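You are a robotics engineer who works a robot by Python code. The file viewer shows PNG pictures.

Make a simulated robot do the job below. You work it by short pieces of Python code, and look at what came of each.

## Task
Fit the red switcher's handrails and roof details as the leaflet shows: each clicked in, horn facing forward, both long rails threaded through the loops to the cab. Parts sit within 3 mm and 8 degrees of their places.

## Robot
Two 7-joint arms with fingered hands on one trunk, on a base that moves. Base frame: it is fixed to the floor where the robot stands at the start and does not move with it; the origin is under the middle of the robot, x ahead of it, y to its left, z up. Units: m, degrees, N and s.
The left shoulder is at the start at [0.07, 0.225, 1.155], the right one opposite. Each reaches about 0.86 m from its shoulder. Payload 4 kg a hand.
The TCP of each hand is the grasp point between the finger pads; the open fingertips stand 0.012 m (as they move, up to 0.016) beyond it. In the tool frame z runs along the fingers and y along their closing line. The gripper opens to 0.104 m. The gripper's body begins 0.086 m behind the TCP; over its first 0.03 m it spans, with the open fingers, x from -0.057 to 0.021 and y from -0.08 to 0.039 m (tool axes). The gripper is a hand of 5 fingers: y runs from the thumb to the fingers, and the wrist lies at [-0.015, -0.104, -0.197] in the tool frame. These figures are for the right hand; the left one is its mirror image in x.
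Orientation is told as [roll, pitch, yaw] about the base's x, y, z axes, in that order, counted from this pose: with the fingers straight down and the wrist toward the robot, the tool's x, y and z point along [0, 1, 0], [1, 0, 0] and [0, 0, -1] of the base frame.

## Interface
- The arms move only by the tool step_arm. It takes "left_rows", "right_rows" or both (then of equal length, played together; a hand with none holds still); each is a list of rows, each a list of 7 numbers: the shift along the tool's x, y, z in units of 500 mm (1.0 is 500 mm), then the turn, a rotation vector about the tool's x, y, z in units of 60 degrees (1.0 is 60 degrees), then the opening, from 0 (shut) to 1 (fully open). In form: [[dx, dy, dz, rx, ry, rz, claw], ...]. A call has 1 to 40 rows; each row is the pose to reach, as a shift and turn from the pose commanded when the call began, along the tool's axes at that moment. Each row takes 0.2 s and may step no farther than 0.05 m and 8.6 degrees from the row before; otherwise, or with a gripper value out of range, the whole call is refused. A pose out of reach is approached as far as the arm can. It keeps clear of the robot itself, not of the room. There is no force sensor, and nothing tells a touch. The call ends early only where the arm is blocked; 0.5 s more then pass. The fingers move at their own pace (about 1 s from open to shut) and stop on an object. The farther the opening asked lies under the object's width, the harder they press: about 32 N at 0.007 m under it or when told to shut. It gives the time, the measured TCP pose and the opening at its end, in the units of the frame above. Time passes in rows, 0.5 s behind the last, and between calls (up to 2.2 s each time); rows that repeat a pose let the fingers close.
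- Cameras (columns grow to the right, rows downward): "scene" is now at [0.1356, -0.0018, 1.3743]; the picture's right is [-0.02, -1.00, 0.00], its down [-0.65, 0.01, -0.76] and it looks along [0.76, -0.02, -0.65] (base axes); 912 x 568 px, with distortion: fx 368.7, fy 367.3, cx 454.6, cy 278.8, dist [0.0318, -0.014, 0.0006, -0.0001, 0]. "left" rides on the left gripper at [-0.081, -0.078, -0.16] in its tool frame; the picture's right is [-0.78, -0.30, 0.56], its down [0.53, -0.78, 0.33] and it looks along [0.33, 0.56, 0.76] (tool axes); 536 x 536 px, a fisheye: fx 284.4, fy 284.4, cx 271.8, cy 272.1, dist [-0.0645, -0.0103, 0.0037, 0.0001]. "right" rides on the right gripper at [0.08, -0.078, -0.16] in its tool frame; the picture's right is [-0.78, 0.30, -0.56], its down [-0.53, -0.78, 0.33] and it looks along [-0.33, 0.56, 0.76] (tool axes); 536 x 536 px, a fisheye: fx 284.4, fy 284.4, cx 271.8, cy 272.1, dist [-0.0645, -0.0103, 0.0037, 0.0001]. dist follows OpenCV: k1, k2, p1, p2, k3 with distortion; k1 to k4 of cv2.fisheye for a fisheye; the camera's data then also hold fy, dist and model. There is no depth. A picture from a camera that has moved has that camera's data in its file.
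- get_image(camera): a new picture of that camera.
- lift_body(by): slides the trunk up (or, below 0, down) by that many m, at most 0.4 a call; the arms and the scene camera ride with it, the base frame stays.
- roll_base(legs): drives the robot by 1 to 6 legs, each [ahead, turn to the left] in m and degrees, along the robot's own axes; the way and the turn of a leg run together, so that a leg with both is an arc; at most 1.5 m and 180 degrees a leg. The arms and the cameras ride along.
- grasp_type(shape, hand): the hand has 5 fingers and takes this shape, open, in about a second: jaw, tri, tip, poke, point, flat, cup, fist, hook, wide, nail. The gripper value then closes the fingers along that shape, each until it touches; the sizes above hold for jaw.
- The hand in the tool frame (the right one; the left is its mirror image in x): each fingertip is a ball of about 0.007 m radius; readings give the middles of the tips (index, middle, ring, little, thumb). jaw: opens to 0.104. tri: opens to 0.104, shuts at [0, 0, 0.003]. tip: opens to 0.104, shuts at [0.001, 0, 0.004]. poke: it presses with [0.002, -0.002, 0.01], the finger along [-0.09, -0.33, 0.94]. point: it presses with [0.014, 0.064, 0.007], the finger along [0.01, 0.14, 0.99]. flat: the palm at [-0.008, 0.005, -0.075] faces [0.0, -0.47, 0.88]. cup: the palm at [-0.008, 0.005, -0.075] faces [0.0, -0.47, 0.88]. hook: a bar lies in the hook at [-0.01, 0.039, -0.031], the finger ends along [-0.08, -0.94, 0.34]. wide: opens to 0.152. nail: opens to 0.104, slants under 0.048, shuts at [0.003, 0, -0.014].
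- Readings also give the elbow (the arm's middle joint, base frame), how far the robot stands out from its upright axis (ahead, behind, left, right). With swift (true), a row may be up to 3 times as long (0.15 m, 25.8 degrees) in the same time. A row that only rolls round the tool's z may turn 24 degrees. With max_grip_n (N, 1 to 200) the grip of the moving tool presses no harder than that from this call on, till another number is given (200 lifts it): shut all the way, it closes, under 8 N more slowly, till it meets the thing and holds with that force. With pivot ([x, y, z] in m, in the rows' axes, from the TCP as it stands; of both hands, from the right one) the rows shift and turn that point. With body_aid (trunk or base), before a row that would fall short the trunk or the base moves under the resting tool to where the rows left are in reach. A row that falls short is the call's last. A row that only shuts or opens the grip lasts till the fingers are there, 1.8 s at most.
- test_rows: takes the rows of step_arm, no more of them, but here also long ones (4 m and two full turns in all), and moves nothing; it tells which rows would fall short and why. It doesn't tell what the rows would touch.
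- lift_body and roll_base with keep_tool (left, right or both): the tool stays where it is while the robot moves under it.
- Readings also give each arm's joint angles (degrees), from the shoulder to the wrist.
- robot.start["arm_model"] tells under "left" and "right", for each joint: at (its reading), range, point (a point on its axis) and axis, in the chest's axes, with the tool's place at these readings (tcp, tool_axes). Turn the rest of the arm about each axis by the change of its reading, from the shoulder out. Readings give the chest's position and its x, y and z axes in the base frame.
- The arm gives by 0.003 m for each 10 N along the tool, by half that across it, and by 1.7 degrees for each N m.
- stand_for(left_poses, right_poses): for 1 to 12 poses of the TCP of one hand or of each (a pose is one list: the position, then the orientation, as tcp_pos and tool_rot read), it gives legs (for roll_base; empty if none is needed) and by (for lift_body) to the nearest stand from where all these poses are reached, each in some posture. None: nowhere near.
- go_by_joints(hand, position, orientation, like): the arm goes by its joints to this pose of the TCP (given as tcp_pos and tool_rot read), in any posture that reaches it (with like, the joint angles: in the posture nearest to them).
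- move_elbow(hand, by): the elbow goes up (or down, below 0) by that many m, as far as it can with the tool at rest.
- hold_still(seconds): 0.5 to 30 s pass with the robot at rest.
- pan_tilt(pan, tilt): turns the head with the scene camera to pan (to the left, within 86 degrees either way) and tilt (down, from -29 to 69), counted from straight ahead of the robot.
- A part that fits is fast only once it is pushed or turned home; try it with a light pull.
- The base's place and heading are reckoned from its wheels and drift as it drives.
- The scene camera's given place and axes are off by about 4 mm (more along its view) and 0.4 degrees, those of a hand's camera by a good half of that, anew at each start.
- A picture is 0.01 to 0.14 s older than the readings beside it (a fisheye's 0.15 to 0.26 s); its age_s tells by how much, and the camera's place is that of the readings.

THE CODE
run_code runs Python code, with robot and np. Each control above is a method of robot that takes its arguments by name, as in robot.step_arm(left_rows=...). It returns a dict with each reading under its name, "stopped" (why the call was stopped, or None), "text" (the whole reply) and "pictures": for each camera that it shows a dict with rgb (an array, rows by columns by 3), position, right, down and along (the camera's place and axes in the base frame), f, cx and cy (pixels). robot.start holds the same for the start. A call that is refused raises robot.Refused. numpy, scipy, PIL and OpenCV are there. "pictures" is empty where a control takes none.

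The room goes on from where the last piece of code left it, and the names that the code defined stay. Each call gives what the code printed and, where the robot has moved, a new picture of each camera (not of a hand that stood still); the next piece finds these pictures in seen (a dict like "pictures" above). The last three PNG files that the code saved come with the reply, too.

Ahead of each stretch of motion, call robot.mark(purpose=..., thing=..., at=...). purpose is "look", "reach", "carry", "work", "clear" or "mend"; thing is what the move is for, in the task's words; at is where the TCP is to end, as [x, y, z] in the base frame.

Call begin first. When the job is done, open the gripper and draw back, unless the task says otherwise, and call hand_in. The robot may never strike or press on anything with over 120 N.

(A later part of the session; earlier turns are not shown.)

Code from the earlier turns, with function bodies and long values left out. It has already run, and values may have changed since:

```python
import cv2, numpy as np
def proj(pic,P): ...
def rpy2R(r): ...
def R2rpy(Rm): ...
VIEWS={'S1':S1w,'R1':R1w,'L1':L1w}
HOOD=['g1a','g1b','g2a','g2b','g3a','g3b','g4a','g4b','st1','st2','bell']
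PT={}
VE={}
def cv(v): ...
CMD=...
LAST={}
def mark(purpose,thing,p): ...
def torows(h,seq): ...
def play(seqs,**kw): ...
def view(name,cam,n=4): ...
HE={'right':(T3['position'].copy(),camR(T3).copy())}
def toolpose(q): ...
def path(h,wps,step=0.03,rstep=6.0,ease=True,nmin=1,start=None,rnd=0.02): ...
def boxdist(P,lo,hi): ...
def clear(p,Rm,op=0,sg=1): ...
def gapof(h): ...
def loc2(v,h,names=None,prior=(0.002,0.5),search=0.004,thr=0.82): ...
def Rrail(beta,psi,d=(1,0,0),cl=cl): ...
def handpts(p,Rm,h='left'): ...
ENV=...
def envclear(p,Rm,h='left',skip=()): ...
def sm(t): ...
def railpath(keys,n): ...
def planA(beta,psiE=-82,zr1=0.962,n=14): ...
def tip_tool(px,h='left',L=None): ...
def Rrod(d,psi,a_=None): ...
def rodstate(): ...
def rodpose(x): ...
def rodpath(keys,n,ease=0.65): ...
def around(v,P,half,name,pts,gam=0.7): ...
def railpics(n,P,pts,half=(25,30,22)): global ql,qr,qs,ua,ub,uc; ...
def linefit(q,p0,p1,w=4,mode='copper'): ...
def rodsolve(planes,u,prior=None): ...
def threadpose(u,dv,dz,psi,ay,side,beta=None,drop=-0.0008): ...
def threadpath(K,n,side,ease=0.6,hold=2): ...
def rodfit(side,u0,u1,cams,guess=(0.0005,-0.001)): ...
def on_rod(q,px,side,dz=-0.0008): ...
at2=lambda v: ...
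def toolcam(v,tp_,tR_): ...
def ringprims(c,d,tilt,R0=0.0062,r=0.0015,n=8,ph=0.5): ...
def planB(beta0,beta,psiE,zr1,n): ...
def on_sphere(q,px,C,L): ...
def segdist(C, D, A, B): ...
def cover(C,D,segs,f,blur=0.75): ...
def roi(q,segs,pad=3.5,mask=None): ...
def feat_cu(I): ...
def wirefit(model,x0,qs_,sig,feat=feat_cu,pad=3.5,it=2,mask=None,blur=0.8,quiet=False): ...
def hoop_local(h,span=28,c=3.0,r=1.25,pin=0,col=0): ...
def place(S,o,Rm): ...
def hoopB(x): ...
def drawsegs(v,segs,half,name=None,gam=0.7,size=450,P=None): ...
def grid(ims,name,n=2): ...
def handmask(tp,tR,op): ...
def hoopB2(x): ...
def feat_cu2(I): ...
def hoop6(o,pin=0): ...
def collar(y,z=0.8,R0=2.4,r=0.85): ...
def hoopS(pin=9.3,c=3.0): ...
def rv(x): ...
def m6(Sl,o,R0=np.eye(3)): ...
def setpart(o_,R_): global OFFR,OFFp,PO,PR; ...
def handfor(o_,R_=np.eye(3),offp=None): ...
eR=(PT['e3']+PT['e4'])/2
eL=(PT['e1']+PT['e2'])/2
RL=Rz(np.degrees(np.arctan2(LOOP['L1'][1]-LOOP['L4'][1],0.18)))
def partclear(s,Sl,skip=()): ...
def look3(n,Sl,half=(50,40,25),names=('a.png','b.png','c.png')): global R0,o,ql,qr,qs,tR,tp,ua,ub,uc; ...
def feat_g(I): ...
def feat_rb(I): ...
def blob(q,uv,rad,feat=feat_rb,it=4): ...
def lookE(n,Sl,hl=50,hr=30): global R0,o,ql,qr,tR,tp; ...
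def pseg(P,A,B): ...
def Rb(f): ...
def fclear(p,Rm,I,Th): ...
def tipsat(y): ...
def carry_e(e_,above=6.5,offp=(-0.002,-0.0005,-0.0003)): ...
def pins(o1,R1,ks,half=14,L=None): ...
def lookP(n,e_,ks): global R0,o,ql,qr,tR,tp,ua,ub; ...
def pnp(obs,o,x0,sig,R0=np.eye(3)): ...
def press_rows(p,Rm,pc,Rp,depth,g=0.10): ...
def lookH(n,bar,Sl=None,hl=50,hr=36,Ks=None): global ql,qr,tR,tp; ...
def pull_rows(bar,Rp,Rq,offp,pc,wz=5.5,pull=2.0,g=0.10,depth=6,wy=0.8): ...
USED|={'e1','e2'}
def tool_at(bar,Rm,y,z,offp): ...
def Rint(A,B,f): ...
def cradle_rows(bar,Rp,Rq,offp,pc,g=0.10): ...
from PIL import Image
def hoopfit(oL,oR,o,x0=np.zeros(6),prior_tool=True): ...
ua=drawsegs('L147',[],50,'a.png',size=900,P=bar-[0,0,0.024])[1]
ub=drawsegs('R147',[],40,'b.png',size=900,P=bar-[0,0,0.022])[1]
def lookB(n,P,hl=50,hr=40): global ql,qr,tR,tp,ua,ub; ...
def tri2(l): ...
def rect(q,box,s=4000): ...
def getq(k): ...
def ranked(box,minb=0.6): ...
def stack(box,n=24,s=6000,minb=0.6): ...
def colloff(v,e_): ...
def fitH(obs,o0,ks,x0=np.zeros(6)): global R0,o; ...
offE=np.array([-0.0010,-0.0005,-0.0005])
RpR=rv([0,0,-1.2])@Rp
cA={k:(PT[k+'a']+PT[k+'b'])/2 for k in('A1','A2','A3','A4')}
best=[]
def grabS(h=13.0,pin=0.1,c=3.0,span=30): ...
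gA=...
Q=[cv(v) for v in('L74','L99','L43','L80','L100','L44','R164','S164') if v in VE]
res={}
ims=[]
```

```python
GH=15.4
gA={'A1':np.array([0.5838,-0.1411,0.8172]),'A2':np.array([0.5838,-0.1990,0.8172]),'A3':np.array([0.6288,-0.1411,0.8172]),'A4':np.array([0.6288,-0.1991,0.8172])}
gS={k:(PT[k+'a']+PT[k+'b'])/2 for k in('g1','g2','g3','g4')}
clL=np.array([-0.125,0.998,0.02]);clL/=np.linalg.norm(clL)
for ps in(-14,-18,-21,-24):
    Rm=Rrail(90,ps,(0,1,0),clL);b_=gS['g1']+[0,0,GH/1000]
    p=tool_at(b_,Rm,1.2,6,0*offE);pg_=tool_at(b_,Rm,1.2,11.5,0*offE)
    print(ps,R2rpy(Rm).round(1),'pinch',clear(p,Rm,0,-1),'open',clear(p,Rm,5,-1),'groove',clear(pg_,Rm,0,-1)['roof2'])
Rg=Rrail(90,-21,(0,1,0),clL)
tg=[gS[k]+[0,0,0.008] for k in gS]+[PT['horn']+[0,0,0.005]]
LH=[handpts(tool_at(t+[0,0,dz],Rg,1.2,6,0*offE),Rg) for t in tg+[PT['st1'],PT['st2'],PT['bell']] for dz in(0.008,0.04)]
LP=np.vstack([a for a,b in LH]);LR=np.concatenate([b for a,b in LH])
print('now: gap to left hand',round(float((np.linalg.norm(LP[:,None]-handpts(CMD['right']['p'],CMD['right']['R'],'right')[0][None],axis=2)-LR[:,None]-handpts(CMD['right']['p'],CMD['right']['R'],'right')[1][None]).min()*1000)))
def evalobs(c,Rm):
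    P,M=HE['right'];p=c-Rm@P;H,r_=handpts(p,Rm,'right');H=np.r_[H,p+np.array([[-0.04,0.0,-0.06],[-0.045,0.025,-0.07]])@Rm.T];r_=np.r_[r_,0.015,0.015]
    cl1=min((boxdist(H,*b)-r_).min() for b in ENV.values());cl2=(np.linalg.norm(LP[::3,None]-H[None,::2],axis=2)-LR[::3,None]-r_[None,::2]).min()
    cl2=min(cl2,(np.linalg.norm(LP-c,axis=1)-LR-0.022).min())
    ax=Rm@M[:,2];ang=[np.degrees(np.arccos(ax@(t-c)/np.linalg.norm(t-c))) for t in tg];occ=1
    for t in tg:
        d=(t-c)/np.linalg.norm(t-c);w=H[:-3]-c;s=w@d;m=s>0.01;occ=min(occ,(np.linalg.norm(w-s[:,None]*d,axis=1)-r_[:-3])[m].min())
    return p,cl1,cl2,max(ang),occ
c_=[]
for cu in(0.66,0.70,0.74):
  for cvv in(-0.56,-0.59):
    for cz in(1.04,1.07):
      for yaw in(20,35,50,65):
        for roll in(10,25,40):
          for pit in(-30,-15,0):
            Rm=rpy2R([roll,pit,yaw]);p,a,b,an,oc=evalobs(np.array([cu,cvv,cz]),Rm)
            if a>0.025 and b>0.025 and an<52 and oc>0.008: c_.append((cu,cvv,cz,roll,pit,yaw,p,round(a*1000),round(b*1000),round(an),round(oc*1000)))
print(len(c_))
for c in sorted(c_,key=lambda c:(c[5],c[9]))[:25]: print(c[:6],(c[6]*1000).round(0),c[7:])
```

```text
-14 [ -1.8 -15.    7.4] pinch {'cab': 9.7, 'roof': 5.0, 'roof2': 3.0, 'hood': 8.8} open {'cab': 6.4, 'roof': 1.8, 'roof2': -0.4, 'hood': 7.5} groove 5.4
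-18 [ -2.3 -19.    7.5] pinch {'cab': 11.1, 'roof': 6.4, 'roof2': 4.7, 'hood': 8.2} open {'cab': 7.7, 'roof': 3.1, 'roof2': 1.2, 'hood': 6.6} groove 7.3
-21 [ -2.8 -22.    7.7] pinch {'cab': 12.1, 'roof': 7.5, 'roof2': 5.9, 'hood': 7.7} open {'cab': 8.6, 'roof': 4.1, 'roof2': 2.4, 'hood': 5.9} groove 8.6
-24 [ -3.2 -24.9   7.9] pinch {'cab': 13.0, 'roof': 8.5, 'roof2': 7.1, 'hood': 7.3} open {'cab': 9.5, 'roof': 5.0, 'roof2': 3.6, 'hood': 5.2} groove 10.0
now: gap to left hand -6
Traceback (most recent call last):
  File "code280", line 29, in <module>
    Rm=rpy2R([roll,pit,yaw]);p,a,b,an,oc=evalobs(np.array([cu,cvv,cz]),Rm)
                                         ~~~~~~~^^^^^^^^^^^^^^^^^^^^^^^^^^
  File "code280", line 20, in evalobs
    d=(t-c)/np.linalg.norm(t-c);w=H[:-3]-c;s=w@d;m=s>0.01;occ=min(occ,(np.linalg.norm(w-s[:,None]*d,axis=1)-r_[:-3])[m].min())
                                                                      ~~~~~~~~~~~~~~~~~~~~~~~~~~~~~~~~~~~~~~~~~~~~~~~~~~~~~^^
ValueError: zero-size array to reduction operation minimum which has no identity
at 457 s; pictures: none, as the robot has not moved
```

```python
def evalobs(c,Rm):
    P,M=HE['right'];p=c-Rm@P;H,r_=handpts(p,Rm,'right');Hc=H[:-1];rc=r_[:-1];H=np.r_[H,p+np.array([[-0.04,0.0,-0.06],[-0.045,0.025,-0.07]])@Rm.T];r_=np.r_[r_,0.015,0.015]
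    cl1=min((boxdist(H,*b)-r_).min() for b in ENV.values());cl2=(np.linalg.norm(LP[::3,None]-H[None,::2],axis=2)-LR[::3,None]-r_[None,::2]).min()
    cl2=min(cl2,(np.linalg.norm(LP-c,axis=1)-LR-0.022).min())
    ax=Rm@M[:,2];ang=[np.degrees(np.arccos(ax@(t-c)/np.linalg.norm(t-c))) for t in tg];occ=1
    for t in tg:
        d=(t-c)/np.linalg.norm(t-c);w=Hc-c;s=w@d;m=s>0.01;occ=min(occ,(np.linalg.norm(w-s[:,None]*d,axis=1)-rc)[m].min(initial=1))
    return p,cl1,cl2,max(ang),occ
c_=[]
for cu in(0.62,0.66,0.70):
  for cvv in(-0.54,-0.57):
    for cz in(1.04,1.07):
      for yaw in(15,30,45,60):
        for roll in(10,25,40):
          for pit in(-45,-30,-15,0):
            Rm=rpy2R([roll,pit,yaw]);p,a,b,an,oc=evalobs(np.array([cu,cvv,cz]),Rm)
            if a>0.025 and b>0.022 and an<52 and oc>0.008: c_.append((cu,cvv,cz,roll,pit,yaw,p,round(a*1000),round(b*1000),round(an),round(oc*1000)))
print(len(c_))
for c in sorted(c_,key=lambda c:(-c[0],c[5],c[9]))[:60]: print(c[:6],(c[6]*1000).round(0),c[7:])
print(LAST['right_joint angles'],[j['range'] for j in robot.start['arm_model']['right']['joints']] if 'joints' in robot.start['arm_model']['right'] else robot.start['arm_model']['right'].keys())
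```

```text
18
(0.7, -0.57, 1.07, 25, 0, 60) [ 744. -506.  890.] (33, 66, 50, 45)
(0.66, -0.57, 1.07, 40, 0, 30) [ 706. -496.  894.] (37, 63, 47, 55)
(0.66, -0.57, 1.07, 25, 0, 45) [ 719. -519.  890.] (52, 63, 51, 52)
(0.66, -0.57, 1.07, 25, -15, 45) [ 750. -488.  916.] (27, 63, 52, 38)
(0.66, -0.57, 1.07, 25, 0, 60) [ 704. -506.  890.] (33, 63, 43, 39)
(0.66, -0.57, 1.04, 25, 0, 60) [ 704. -506.  860.] (33, 75, 49, 46)
(0.62, -0.57, 1.07, 40, 0, 15) [ 684. -510.  894.] (52, 62, 49, 57)
(0.62, -0.57, 1.07, 40, 0, 30) [ 666. -496.  894.] (37, 62, 40, 54)
(0.62, -0.57, 1.04, 40, 0, 30) [ 666. -496.  864.] (37, 72, 46, 56)
(0.62, -0.54, 1.07, 25, 0, 30) [ 690. -506.  890.] (46, 33, 50, 55)
(0.62, -0.57, 1.07, 25, -15, 45) [ 710. -488.  916.] (27, 62, 43, 28)
(0.62, -0.57, 1.07, 25, 0, 45) [ 679. -519.  890.] (52, 62, 44, 50)
(0.62, -0.57, 1.04, 25, -15, 45) [ 710. -488.  886.] (27, 72, 47, 38)
(0.62, -0.57, 1.04, 25, 0, 45) [ 679. -519.  860.] (51, 72, 50, 52)
(0.62, -0.57, 1.07, 10, -15, 60) [ 725. -493.  923.] (27, 62, 44, 15)
(0.62, -0.57, 1.07, 25, 0, 60) [ 664. -506.  890.] (33, 62, 45, 34)
(0.62, -0.57, 1.07, 10, 0, 60) [ 704. -529.  897.] (52, 62, 47, 37)
(0.62, -0.57, 1.04, 25, 0, 60) [ 664. -506.  860.] (33, 72, 50, 42)
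[70.9, 71.2, -70.4, 117.5, -110.6, 50.4, -121.7] dict_keys(['at', 'range', 'point', 'axis', 'slides', 'tcp', 'tool_axes'])
at 457 s; pictures: none, as the robot has not moved
```

```python
print(robot.start['arm_model']['right']['range'])
for c,rp in [((0.66,-0.56,1.07),(40,0,30)),((0.66,-0.56,1.07),(30,-5,42)),((0.68,-0.56,1.07),(35,-5,42)),((0.66,-0.56,1.07),(25,0,60)),((0.70,-0.565,1.07),(28,0,58))]:
    Rm=rpy2R(rp);p,a,b,an,oc=evalobs(np.array(c),Rm)
    S=path('right',[(np.array([0.66,-0.515,0.95]),Rint(CMD['right']['R'],Rm,0.4),None),(p,Rm,None)])
    print(c,rp,(p*1000).round(0),round(a*1000),round(b*1000),round(an),len(S),robot.test_rows(right_rows=torows('right',S))['text'][:230].replace('\n',' '))
```

```text
[[-66.0, 170.0], [-23.0, 147.0], [-147.0, 147.0], [2.0, 144.0], [-164.0, 164.0], [-115.0, 115.0], [-172.0, 172.0]]
(0.66, -0.56, 1.07) (40, 0, 30) [ 706. -486.  894.] 27 53 47 8 right hand would fall short: row 6, 7, 8 (row 6: joint 7 at its end (1 is at the shoulder); short by 0.018 m and 5.0 degrees; another posture of the arm reaches the last pose; with body_aid the robot looks for a place from which t
(0.66, -0.56, 1.07) (30, -5, 42) [ 722. -491.  897.] 29 53 49 10 right hand would fall short: row 6, 7, 8, 9, 10 (row 6: joint 7 at its end (1 is at the shoulder); short by 0.018 m and 5.0 degrees; another posture of the arm reaches the last pose; with body_aid the robot looks for a place from 
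(0.68, -0.56, 1.07) (35, -5, 42) [ 732. -479.  899.] 18 53 49 10 right hand would fall short: row 6, 7, 8, 9, 10 (row 6: joint 7 at its end (1 is at the shoulder); short by 0.021 m and 6.0 degrees; another posture of the arm reaches the last pose; with body_aid the robot looks for a place from 
(0.66, -0.56, 1.07) (25, 0, 60) [ 704. -496.  890.] 23 53 43 14 right hand would fall short: row 7, 8, 9, 10, 11, 12, 13, 14 (row 7: joint 7 at its end (1 is at the shoulder); short by 0.013 m and 6.0 degrees; another posture of the arm reaches the last pose; with body_aid the robot looks for 
(0.7, -0.565, 1.07) (28, 0, 58) [ 738. -498.  890.] 26 61 49 14 right hand would fall short: row 7, 8, 9, 10, 11, 12, 13, 14 (row 7: joint 7 at its end (1 is at the shoulder); short by 0.015 m and 5.0 degrees; another posture of the arm reaches the last pose; with body_aid the robot looks for
at 457 s; pictures: scene
```

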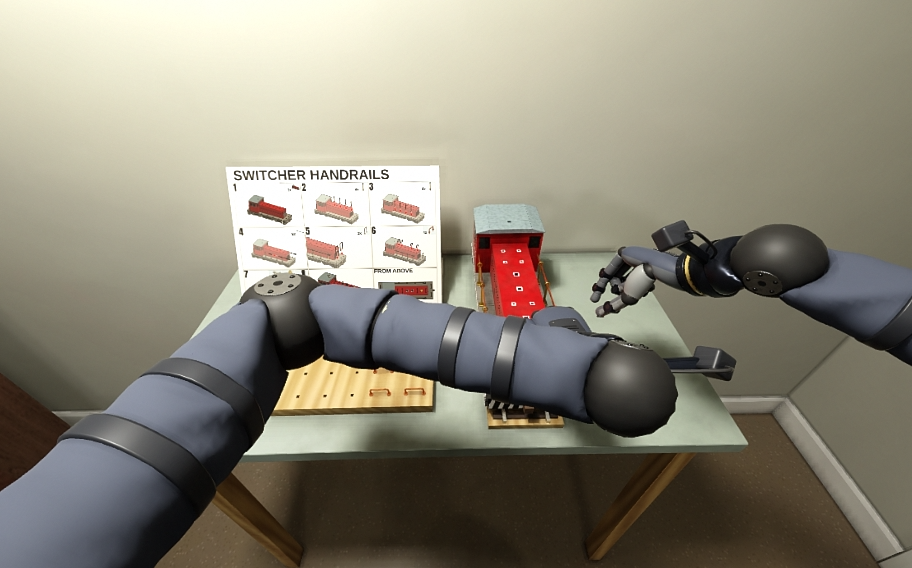

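```python
c_=[]
for cu in(0.60,0.63,0.66,0.69):
  for cvv in(-0.54,-0.57,-0.60):
    for cz in(1.04,1.07,1.10):
      for yaw in(0,10,20):
        for roll in(35,45,55,65):
          for pit in(-15,0,15):
            Rm=rpy2R([roll,pit,yaw]);p,a,b,an,oc=evalobs(np.array([cu,cvv,cz]),Rm)
            if a>0.025 and b>0.022 and an<54 and oc>0.008: c_.append((cu,cvv,cz,roll,pit,yaw,p,round(a*1000),round(b*1000),round(an),round(oc*1000)))
print(len(c_))
n=0
for c in sorted(c_,key=lambda c:(-c[0],c[5],-c[1],c[9]))[:400:6]:
    Rm=rpy2R(c[3:6]);S=path('right',[(np.array([0.66,-0.515,0.95]),Rint(CMD['right']['R'],Rm,0.4),None),(c[6],Rm,None)])
    t=robot.test_rows(right_rows=torows('right',S))['text'];print(c[:6],(c[6]*1000).round(0),c[7:],t[:14]);n+=1
    if n>=22: break
```

```text
311
(0.69, -0.54, 1.1, 45, 15, 0) [ 720. -484.  914.] (27, 30, 53, 57) every row is i
(0.69, -0.54, 1.1, 35, 15, 10) [ 713. -510.  907.] (53, 30, 54, 71) every row is i
(0.69, -0.6, 1.04, 65, 15, 10) [ 708. -484.  883.] (26, 102, 49, 57) every row is i
(0.69, -0.57, 1.07, 45, 15, 20) [ 699. -507.  884.] (49, 64, 50, 71) right hand wou
(0.69, -0.6, 1.1, 45, 15, 20) [ 699. -537.  914.] (79, 89, 46, 69) right hand wou
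(0.69, -0.6, 1.04, 55, 0, 20) [ 733. -494.  881.] (35, 102, 53, 57) right hand wou
(0.66, -0.57, 1.07, 55, 15, 0) [ 693. -485.  896.] (28, 63, 49, 57) every row is i
(0.66, -0.6, 1.04, 65, 15, 0) [ 698. -488.  883.] (32, 101, 50, 57) every row is i
(0.66, -0.54, 1.1, 35, 15, 10) [ 683. -510.  907.] (53, 28, 49, 71) every row is i
(0.66, -0.6, 1.07, 65, 15, 10) [ 678. -484.  913.] (26, 91, 39, 55) every row is i
(0.66, -0.6, 1.1, 55, 0, 10) [ 721. -503.  941.] (45, 88, 47, 54) every row is i
(0.66, -0.6, 1.1, 35, 15, 10) [ 683. -570.  907.] (98, 88, 54, 78) every row is i
(0.66, -0.57, 1.1, 35, 15, 20) [ 678. -536.  907.] (78, 58, 48, 71) every row is i
(0.66, -0.6, 1.1, 55, 0, 20) [ 703. -494.  941.] (35, 88, 40, 47) right hand wou
(0.66, -0.6, 1.1, 55, -15, 20) [ 740. -480.  966.] (37, 78, 46, 30) right hand wou
(0.66, -0.6, 1.1, 45, -15, 20) [ 752. -506.  954.] (52, 88, 52, 49) right hand wou
(0.63, -0.54, 1.04, 45, 15, 0) [ 660. -484.  854.] (28, 50, 54, 78) every row is i
(0.63, -0.57, 1.04, 55, 15, 0) [ 663. -485.  866.] (29, 74, 49, 75) every row is i
(0.63, -0.6, 1.1, 65, 15, 0) [ 668. -488.  943.] (32, 87, 36, 52) every row is i
(0.63, -0.6, 1.07, 65, 0, 0) [ 707. -488.  928.] (32, 91, 47, 53) every row is i
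(0.63, -0.6, 1.07, 55, 0, 0) [ 707. -515.  911.] (58, 91, 52, 57) every row is i
(0.63, -0.54, 1.07, 35, 15, 10) [ 653. -510.  877.] (53, 34, 53, 76) every row is i
at 457 s; pictures: scene
```

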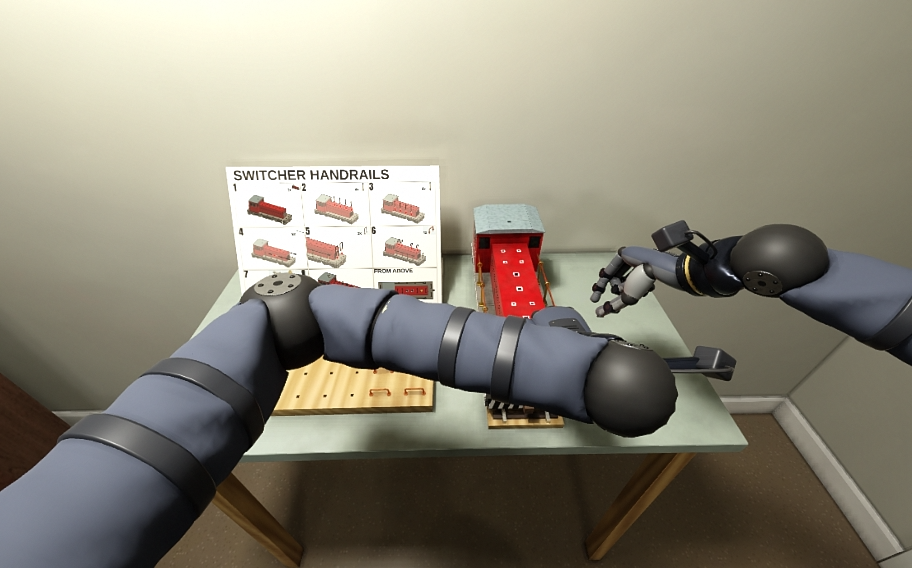

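```python
Ro=rpy2R((52,17,9));po,a,b,an,oc=evalobs(np.array([0.70,-0.578,1.065]),Ro);print((po*1000).round(0),a,b,an,oc)
SR=path('right',[(np.array([0.665,-0.512,0.945]),Rint(CMD['right']['R'],Ro,0.4),None),(po,Ro,None)],step=0.02,rstep=4)
Rg=Rrail(90,-22.5,(0,1,0),clL);print(R2rpy(Rg))
offB=np.array([-0.0014,-0.0005,-0.0008])
bA=gA['A2']+[0,0,GH/1000];pg=tool_at(bA,Rg,0.9,6.5,offB);pre=pg-Rg[:,2]*0.012
wp=[(np.array([0.547,-0.385,0.962]),None,0.12),(np.array([0.545,-0.31,0.962]),Rint(RpR,Rg,0.4),0.12),(np.array([0.558,-0.235,0.92]),Rg,0.12),(pre+[-0.005,-0.004,0.016],Rg,0.12),(pre,Rg,0.12)]
SL=path('left',wp,step=0.035)+[(pre,Rg,0.12)]*3
ENV['hoopsE']=([0.552,-0.427,0.877],[0.559,-0.329,0.928]);ENV.pop('hoops',None)
print(len(SL),len(SR));print([(min((v,k) for k,v in envclear(p,Rm).items() if k!='parts')) for p,Rm,g in SL]);print([min(envclear(p,Rm,'right').values()) for p,Rm,g in SR])
n=max(len(SL),len(SR));t=robot.test_rows(left_rows=torows('left',SL+[SL[-1]]*(n-len(SL))),right_rows=torows('right',SR+[SR[-1]]*(n-len(SR))))['text'];print(t[:300])
```

```text
[ 714. -498.  886.] 0.040584993094530626 0.07463091038411226 52.37601374905467 0.07222657781387494
[ -2.9713 -23.4627   7.7833]
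14 12
[(13, 'lamp'), (16, 'lamp'), (21, 'lamp'), (24, 'hoopsE'), (33, 'hoopsE'), (48, 'stL'), (69, 'stL'), (68, 'board'), (47, 'board'), (30, 'board'), (19, 'board'), (19, 'board'), (19, 'board'), (19, 'board')]
[49, 49, 50, 52, 56, 53, 50, 48, 45, 43, 42, 41]
every row is in reach
left fingertips at the last pose, as now bent (base frame): [[0.618, -0.075, 0.851], [0.581, -0.075, 0.891], [0.569, -0.062, 0.896], [0.562, -0.052, 0.902], [0.594, -0.083, 0.842]]
right fingertips at the last pose, as now bent (base frame): [[0.808, -0.338, 0.881], [0.816, -0.
at 457 s; pictures: scene
```

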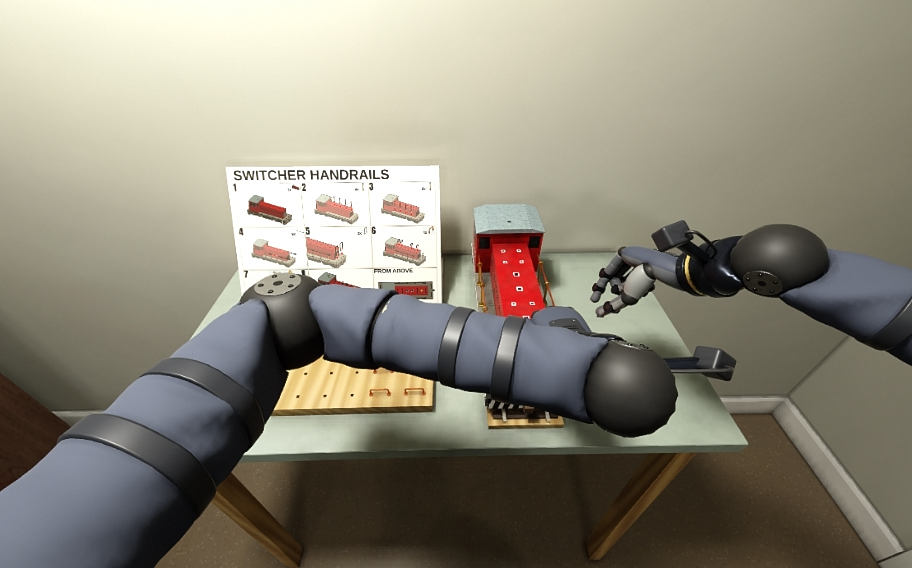

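```python
mark('reach','grab iron',pre)
r=play({'left':SL,'right':SR})
view('L170','left',6);ql=cv('L170');qr=loc2('R170','right',thr=0.7,search=0.005);qs=loc2('S170','scene',prior=(0.001,0.06))
tp,tR=toolpose(ql);print('tool-cmd',((tp-CMD['left']['p'])*1000).round(1))
drawsegs('L170',place(grabS(GH),bA,RL),45,'a.png',size=900)
Image.fromarray(np.clip(qr['f32'],0,255).astype(np.uint8)).resize((1072,1072),Image.LANCZOS).save('b.png')
```

```text
left cmd [ 576.9 -197.9  850. ] [ -3.  -23.5   7.8] err [-0.5  0.3 -0.4] [ 0.25 -0.   -0.08] w 0.0117 t 460.2
right cmd [ 713.7 -498.1  886.3] [52. 17.  9.] err [ 0.2 -0.6  0.2] [-0.19 -0.03 -0.24] w 0.0117 t 460.2
R170 n 11 rms 0.05 [0.   0.07 0.05] [ 0.5 -1.  -1.3]
S170 n 11 rms 0.09 [-0.  0. -0.] [ 0.3 -0.  -0.2]
tool-cmd [-1.6 -0.6 -1.2]
at 460 s; pictures: scene, right, left, a.png, b.png
```

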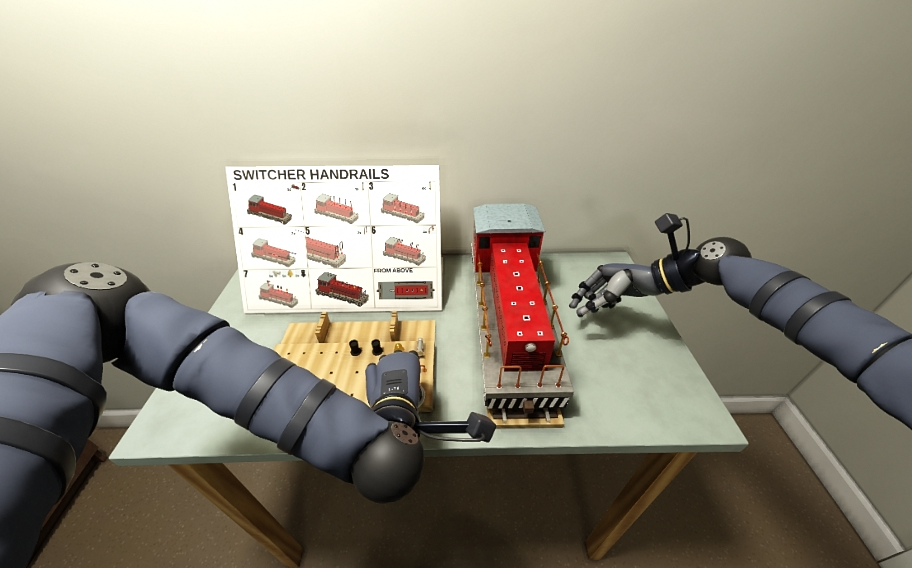

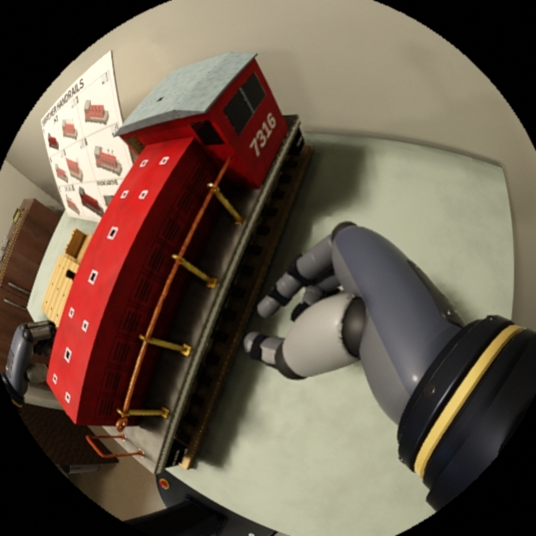

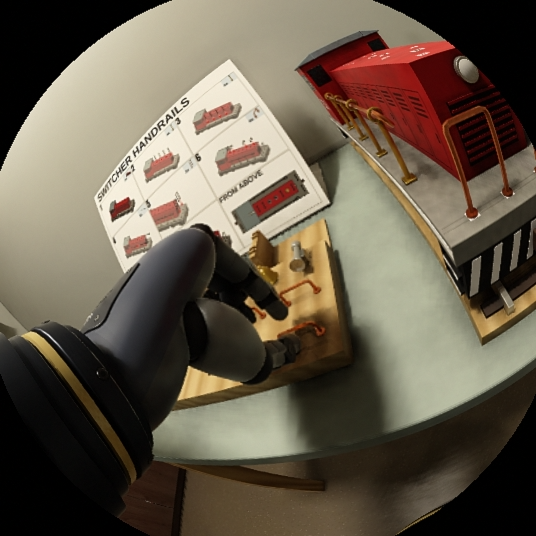

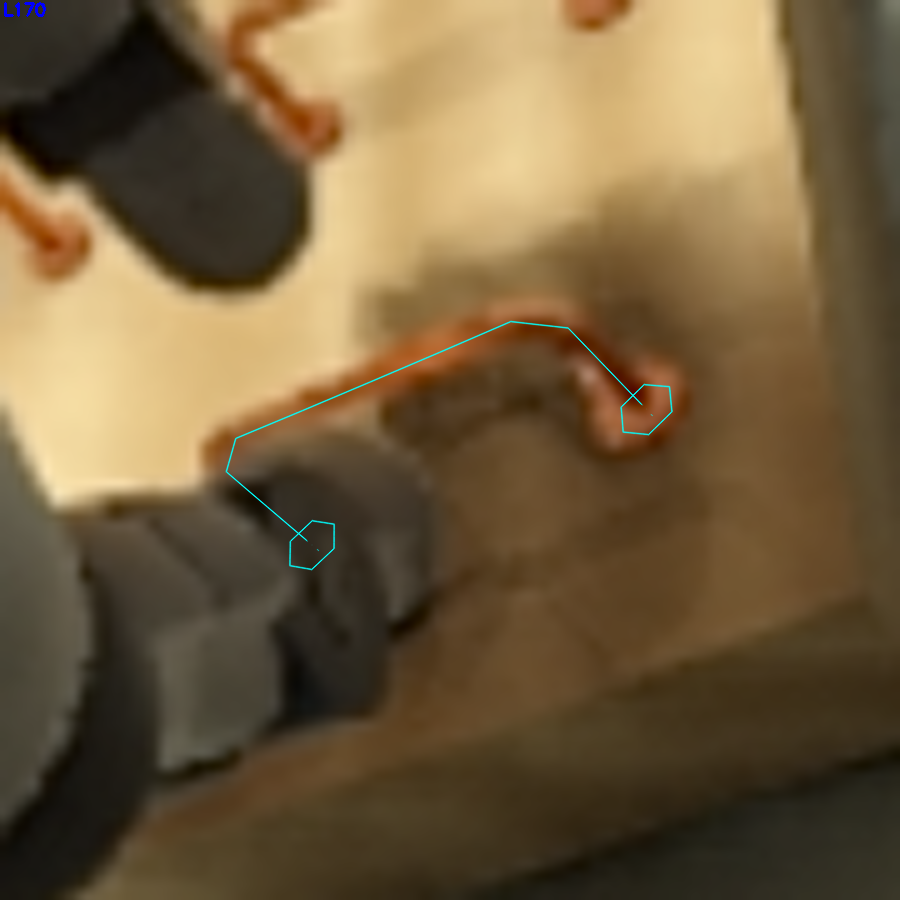

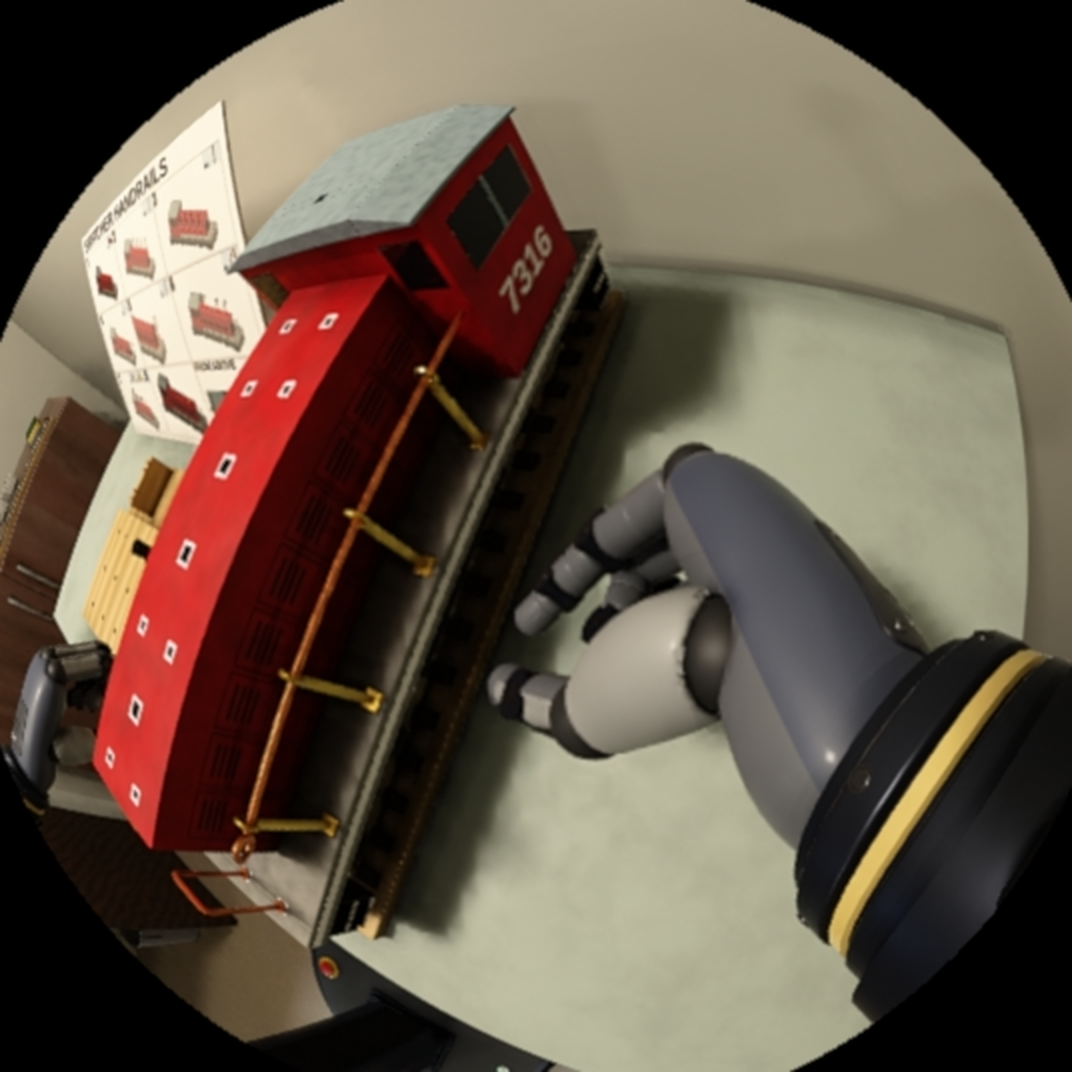

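```python
ims=[drawsegs('L170',[],30,size=600,P=eL+[0,0,0.003],gam=0.6)[0],drawsegs('L170',[],30,size=600,P=PT['L4']+[0.01,0,0.012],gam=0.6)[0],drawsegs('L170',[],25,size=600,P=PT['L2']+[0.0,0,0.022],gam=0.6)[0],
drawsegs('R170',[],22,size=600,P=PT['R1']+[0.016,0,0.05],gam=0.6)[0],drawsegs('R170',[],36,size=600,P=PT['R4']+[-0.025,0.01,0.025],gam=0.6)[0],drawsegs('S170',[],45,size=600,P=(eL+eR)/2+[0,0,0.025],gam=0.8)[0]]
Image.fromarray(np.vstack([np.hstack(ims[:3]),np.hstack(ims[3:])])).save('a.png')
ims=[]
for k in('R1','R2','R3','R4'):
    P=PT[k];sq=[P+RL@np.array(a)/1000 for a in([5,5,0],[5,-5,0],[-5,-5,0],[-5,5,0])]
    ims.append(drawsegs('R170',[(sq[i],sq[(i+1)%4],0) for i in range(4)],12,size=450,P=P+[0,0,0.003],gam=0.55)[0])
Image.fromarray(np.hstack(ims)).save('b.png')
```

```text
at 460 s; pictures: a.png, b.png
```

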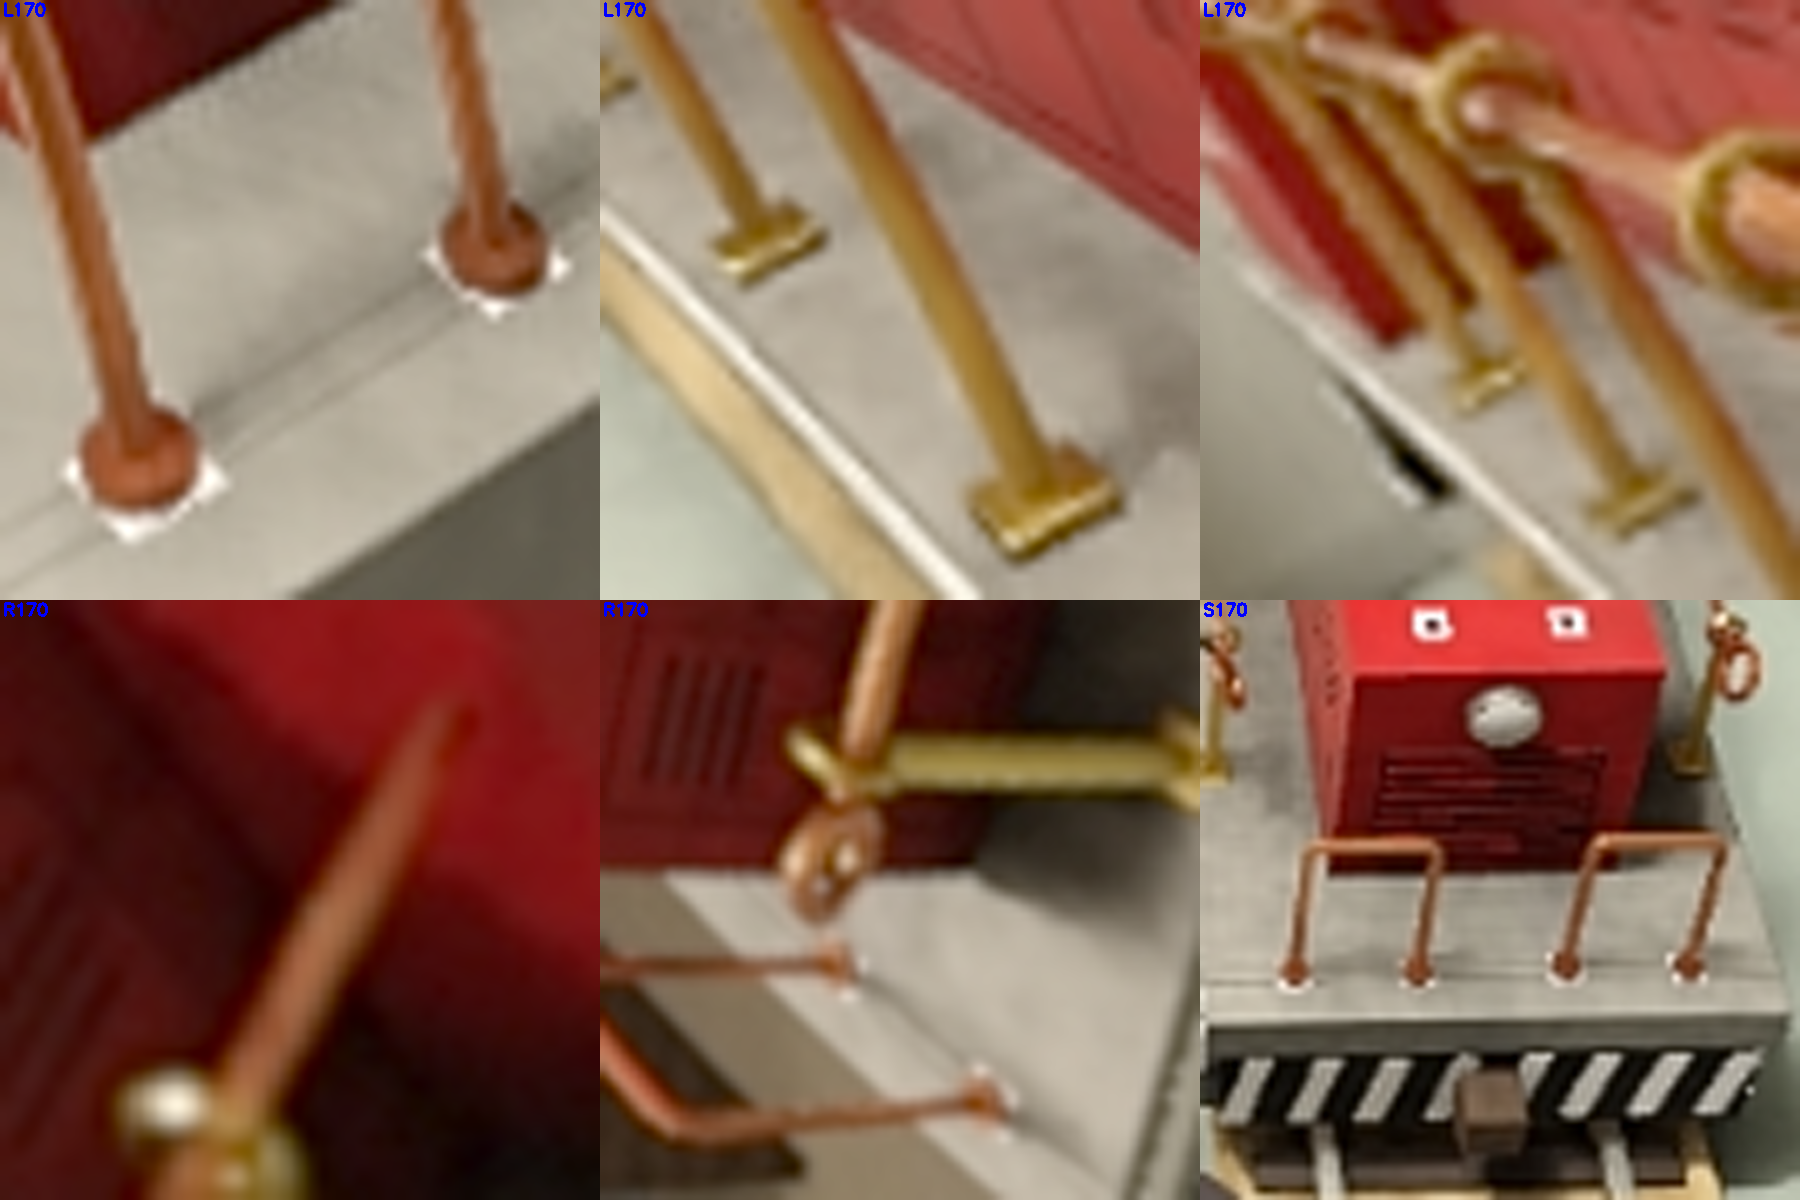

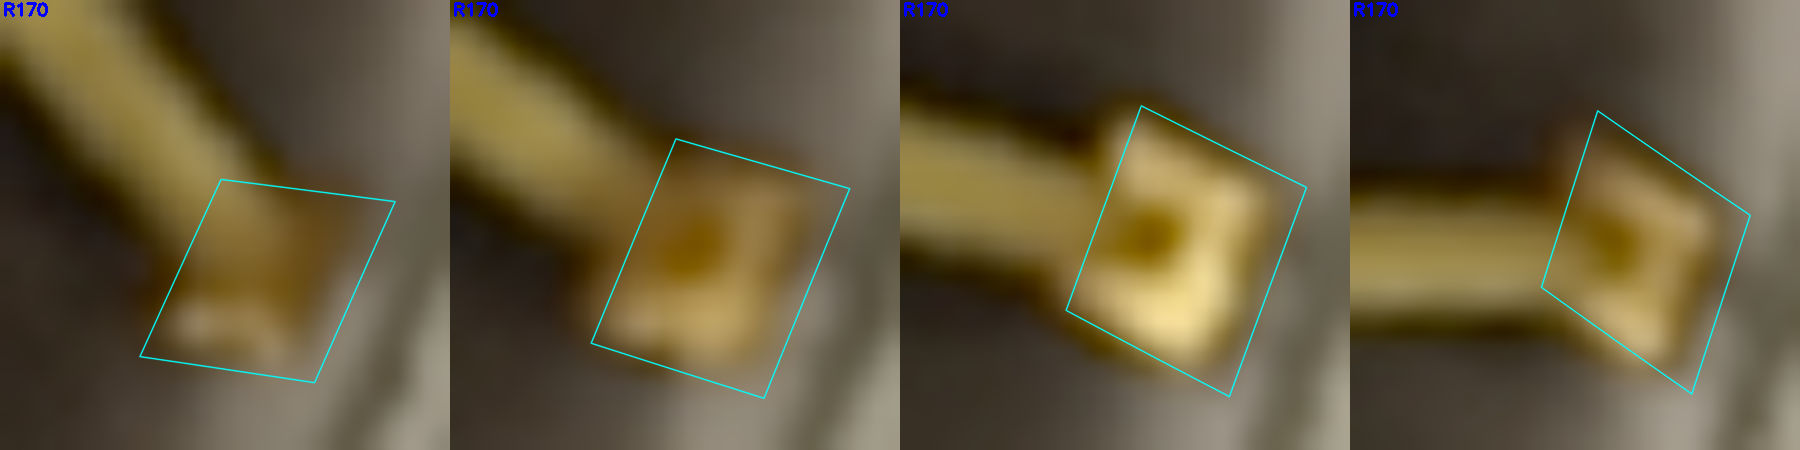

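```python
offH=np.array([-0.0010,-0.0005,-0.0005])
def pick_rows(bA,offB,g=0.10):
    pg=tool_at(bA,Rg,0.9,6.5,offB);p0=CMD['left']['p'].copy()
    return [((p0+pg)/2,Rg,g),(pg,Rg,g),(pg,Rg,g),(pg,Rg,0),(pg,Rg,0),(pg,Rg,0)],pg
def carry_rows(pg,seat,above=0.0165):
    T=(tool_at(seat+[0,0,above],Rg,1.3,5.8,offH),Rg,0)
    A=[(pg+[0,0,z/1000],Rg,0) for z in(3,9,18,32)]
    m1=np.array([0.7*pg[0]+0.3*T[0][0],pg[1]+0.25*(-0.30-pg[1]),0.945]);m2=np.array([0.35*pg[0]+0.65*T[0][0]-0.01,-0.305,1.005])
    wp=[(m1,None,0),(m2,None,0),(T[0]+[-0.014,0.012,0.016],None,0),T]
    return A+path('left',wp,step=0.04,start=A[-1])+[T]*3,T
offB=np.array([-0.0017,-0.0007,-0.0010])
A,pg=pick_rows(bA,offB);seat=gS['g1']+[0,0,GH/1000];B,T=carry_rows(pg,seat)
t=robot.test_rows(left_rows=torows('left',A+B))['text'];print(t[:200],len(B))
for p,Rm,g in B[3:]: print((p*1000).round(0),min((v,k) for k,v in envclear(p,Rm).items()),round(min(boxdist((p-[0,0,0.031])[None]+[[0,0.015,0],[0,-0.015,0]],*b).min() for b in ENV.values())*1000))
if t.startswith('every'):
    mark('reach','grab iron',pg);r=play({'left':A},max_grip_n=4);g_=gapof('left');print('gap',g_,LAST['left_fingertips'])
    view('L171','left',6);drawsegs('L171',place(grabS(GH),bA,RL),45,'a.png',size=900)
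```

```text
every row is in reach
left fingertips at the last pose, as now bent (base frame): [[0.873, -0.207, 0.99], [0.836, -0.206, 1.03], [0.825, -0.193, 1.035], [0.817, -0.182, 1.04], [0.849, -0.214, 0.98]] 19
[ 582. -198.  871.] (12, 'parts') 0
[ 591. -201.  881.] (22, 'parts') 4
[ 604. -206.  896.] (38, 'parts') 19
[ 623. -213.  917.] (58, 'parts') 40
[ 644. -222.  941.] (77, 'stL') 64
[ 665. -244.  960.] (61, 'stL') 52
[ 686. -270.  979.] (49, 'stL') 30
[ 707. -296.  998.] (53, 'stL') 33
[ 732. -319. 1005.] (46, 'hood') 25
[ 757. -341. 1005.] (41, 'hood') 22
[ 779. -359. 1004.] (35, 'roof2') 22
[ 793. -371.  997.] (19, 'roof2') 15
[ 801. -378.  988.] (9, 'roof2') 6
[ 801. -378.  988.] (9, 'roof2') 6
[ 801. -378.  988.] (9, 'roof2') 6
[ 801. -378.  988.] (9, 'roof2') 6
left cmd [ 582.  -197.6  839.2] [ -3.  -23.5   7.8] err [-0.7 -0.   0. ] [ 0.25 -0.   -0.08] w 0.0 t 462.1
gap 0.01432096365472659 [[-0.0012, 0.0063, 0.0053], [0.0087, -0.0034, -0.0516], [0.0246, -0.0071, -0.0607], [0.0356, -0.0085, -0.0662], [0.0, -0.0078, 0.0031]]
at 462 s; pictures: scene, left, a.png
```

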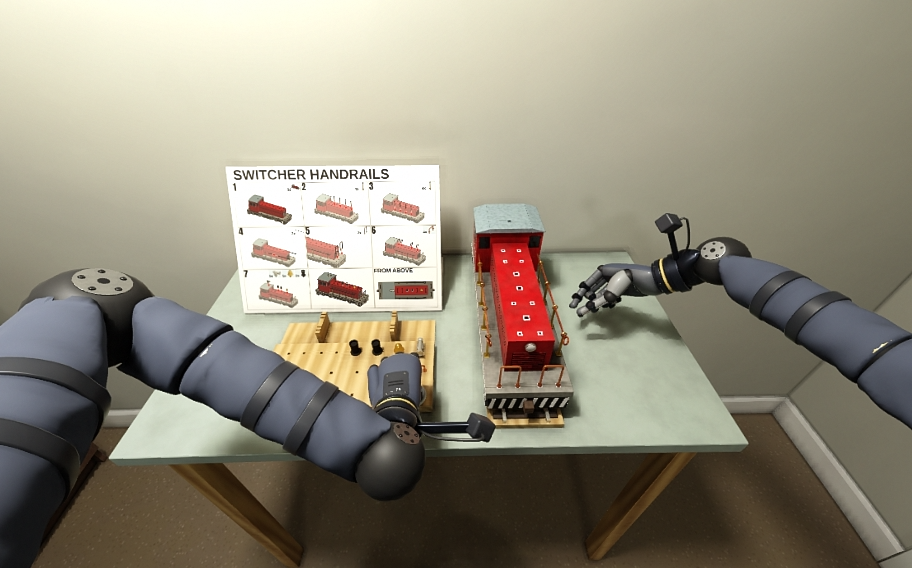

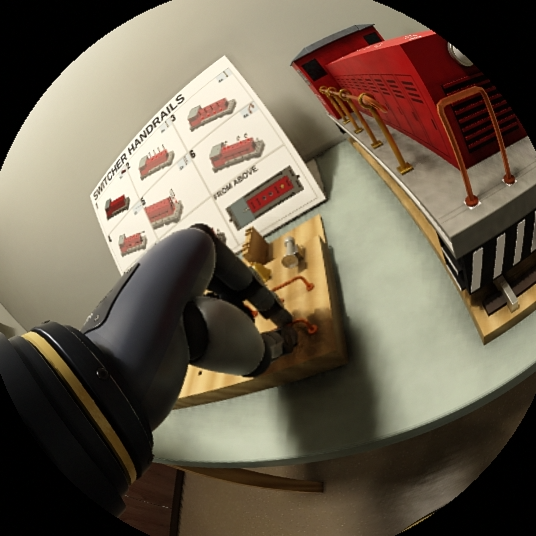

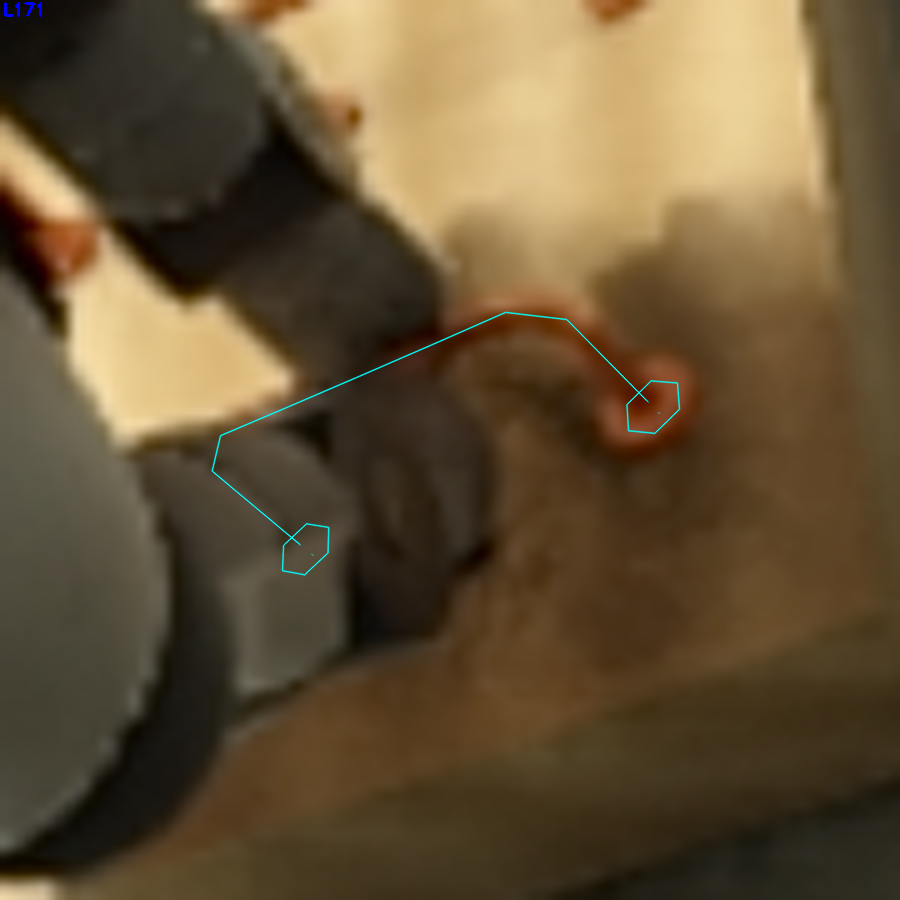

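```python
mark('carry','grab iron',T[0]);r=play({'left':B},max_grip_n=4);print('gap',gapof('left'),LAST['left_fingertips'])
def lookG(n,P,hl=40,hr=32,skip=()):
    global ql,qr,tp,tR,ua,ub
    nm=[k for k in HOOD if k not in USED and k not in skip]
    ql=loc2('L%d'%n,'left',names=nm,thr=0.75,search=0.004);qr=loc2('R%d'%n,'right',names=nm,thr=0.75,search=0.004);tp,tR=toolpose(ql);print('tool-cmd',((tp-CMD['left']['p'])*1000).round(1))
    ua=drawsegs('L%d'%n,[],hl,'a.png',size=900,P=P)[1];ub=drawsegs('R%d'%n,[],hr,'b.png',size=900,P=P)[1]
lookG(172,seat)
```

```text
left cmd [ 801.1 -377.6  988.3] [ -3.  -23.5   7.8] err [0.3 1.  0.9] [-0.13  0.05 -0.03] w 0.0 t 466.1
gap 0.014012137595670403 [[-0.0012, 0.0063, 0.0053], [0.0091, -0.0026, -0.0549], [0.0245, -0.0054, -0.0618], [0.0361, -0.007, -0.0678], [0.0001, -0.0076, 0.0041]]
L172 n 6 rms 0.04 [ 0.04  0.13 -0.05] [0.5 0.4 1.3]
R172 n 11 rms 0.08 [0.05 0.2  0.09] [ 0.  -0.8 -1.1]
tool-cmd [-0.7 -0.6 -0.3]
at 466 s; pictures: scene, left, a.png, b.png
```

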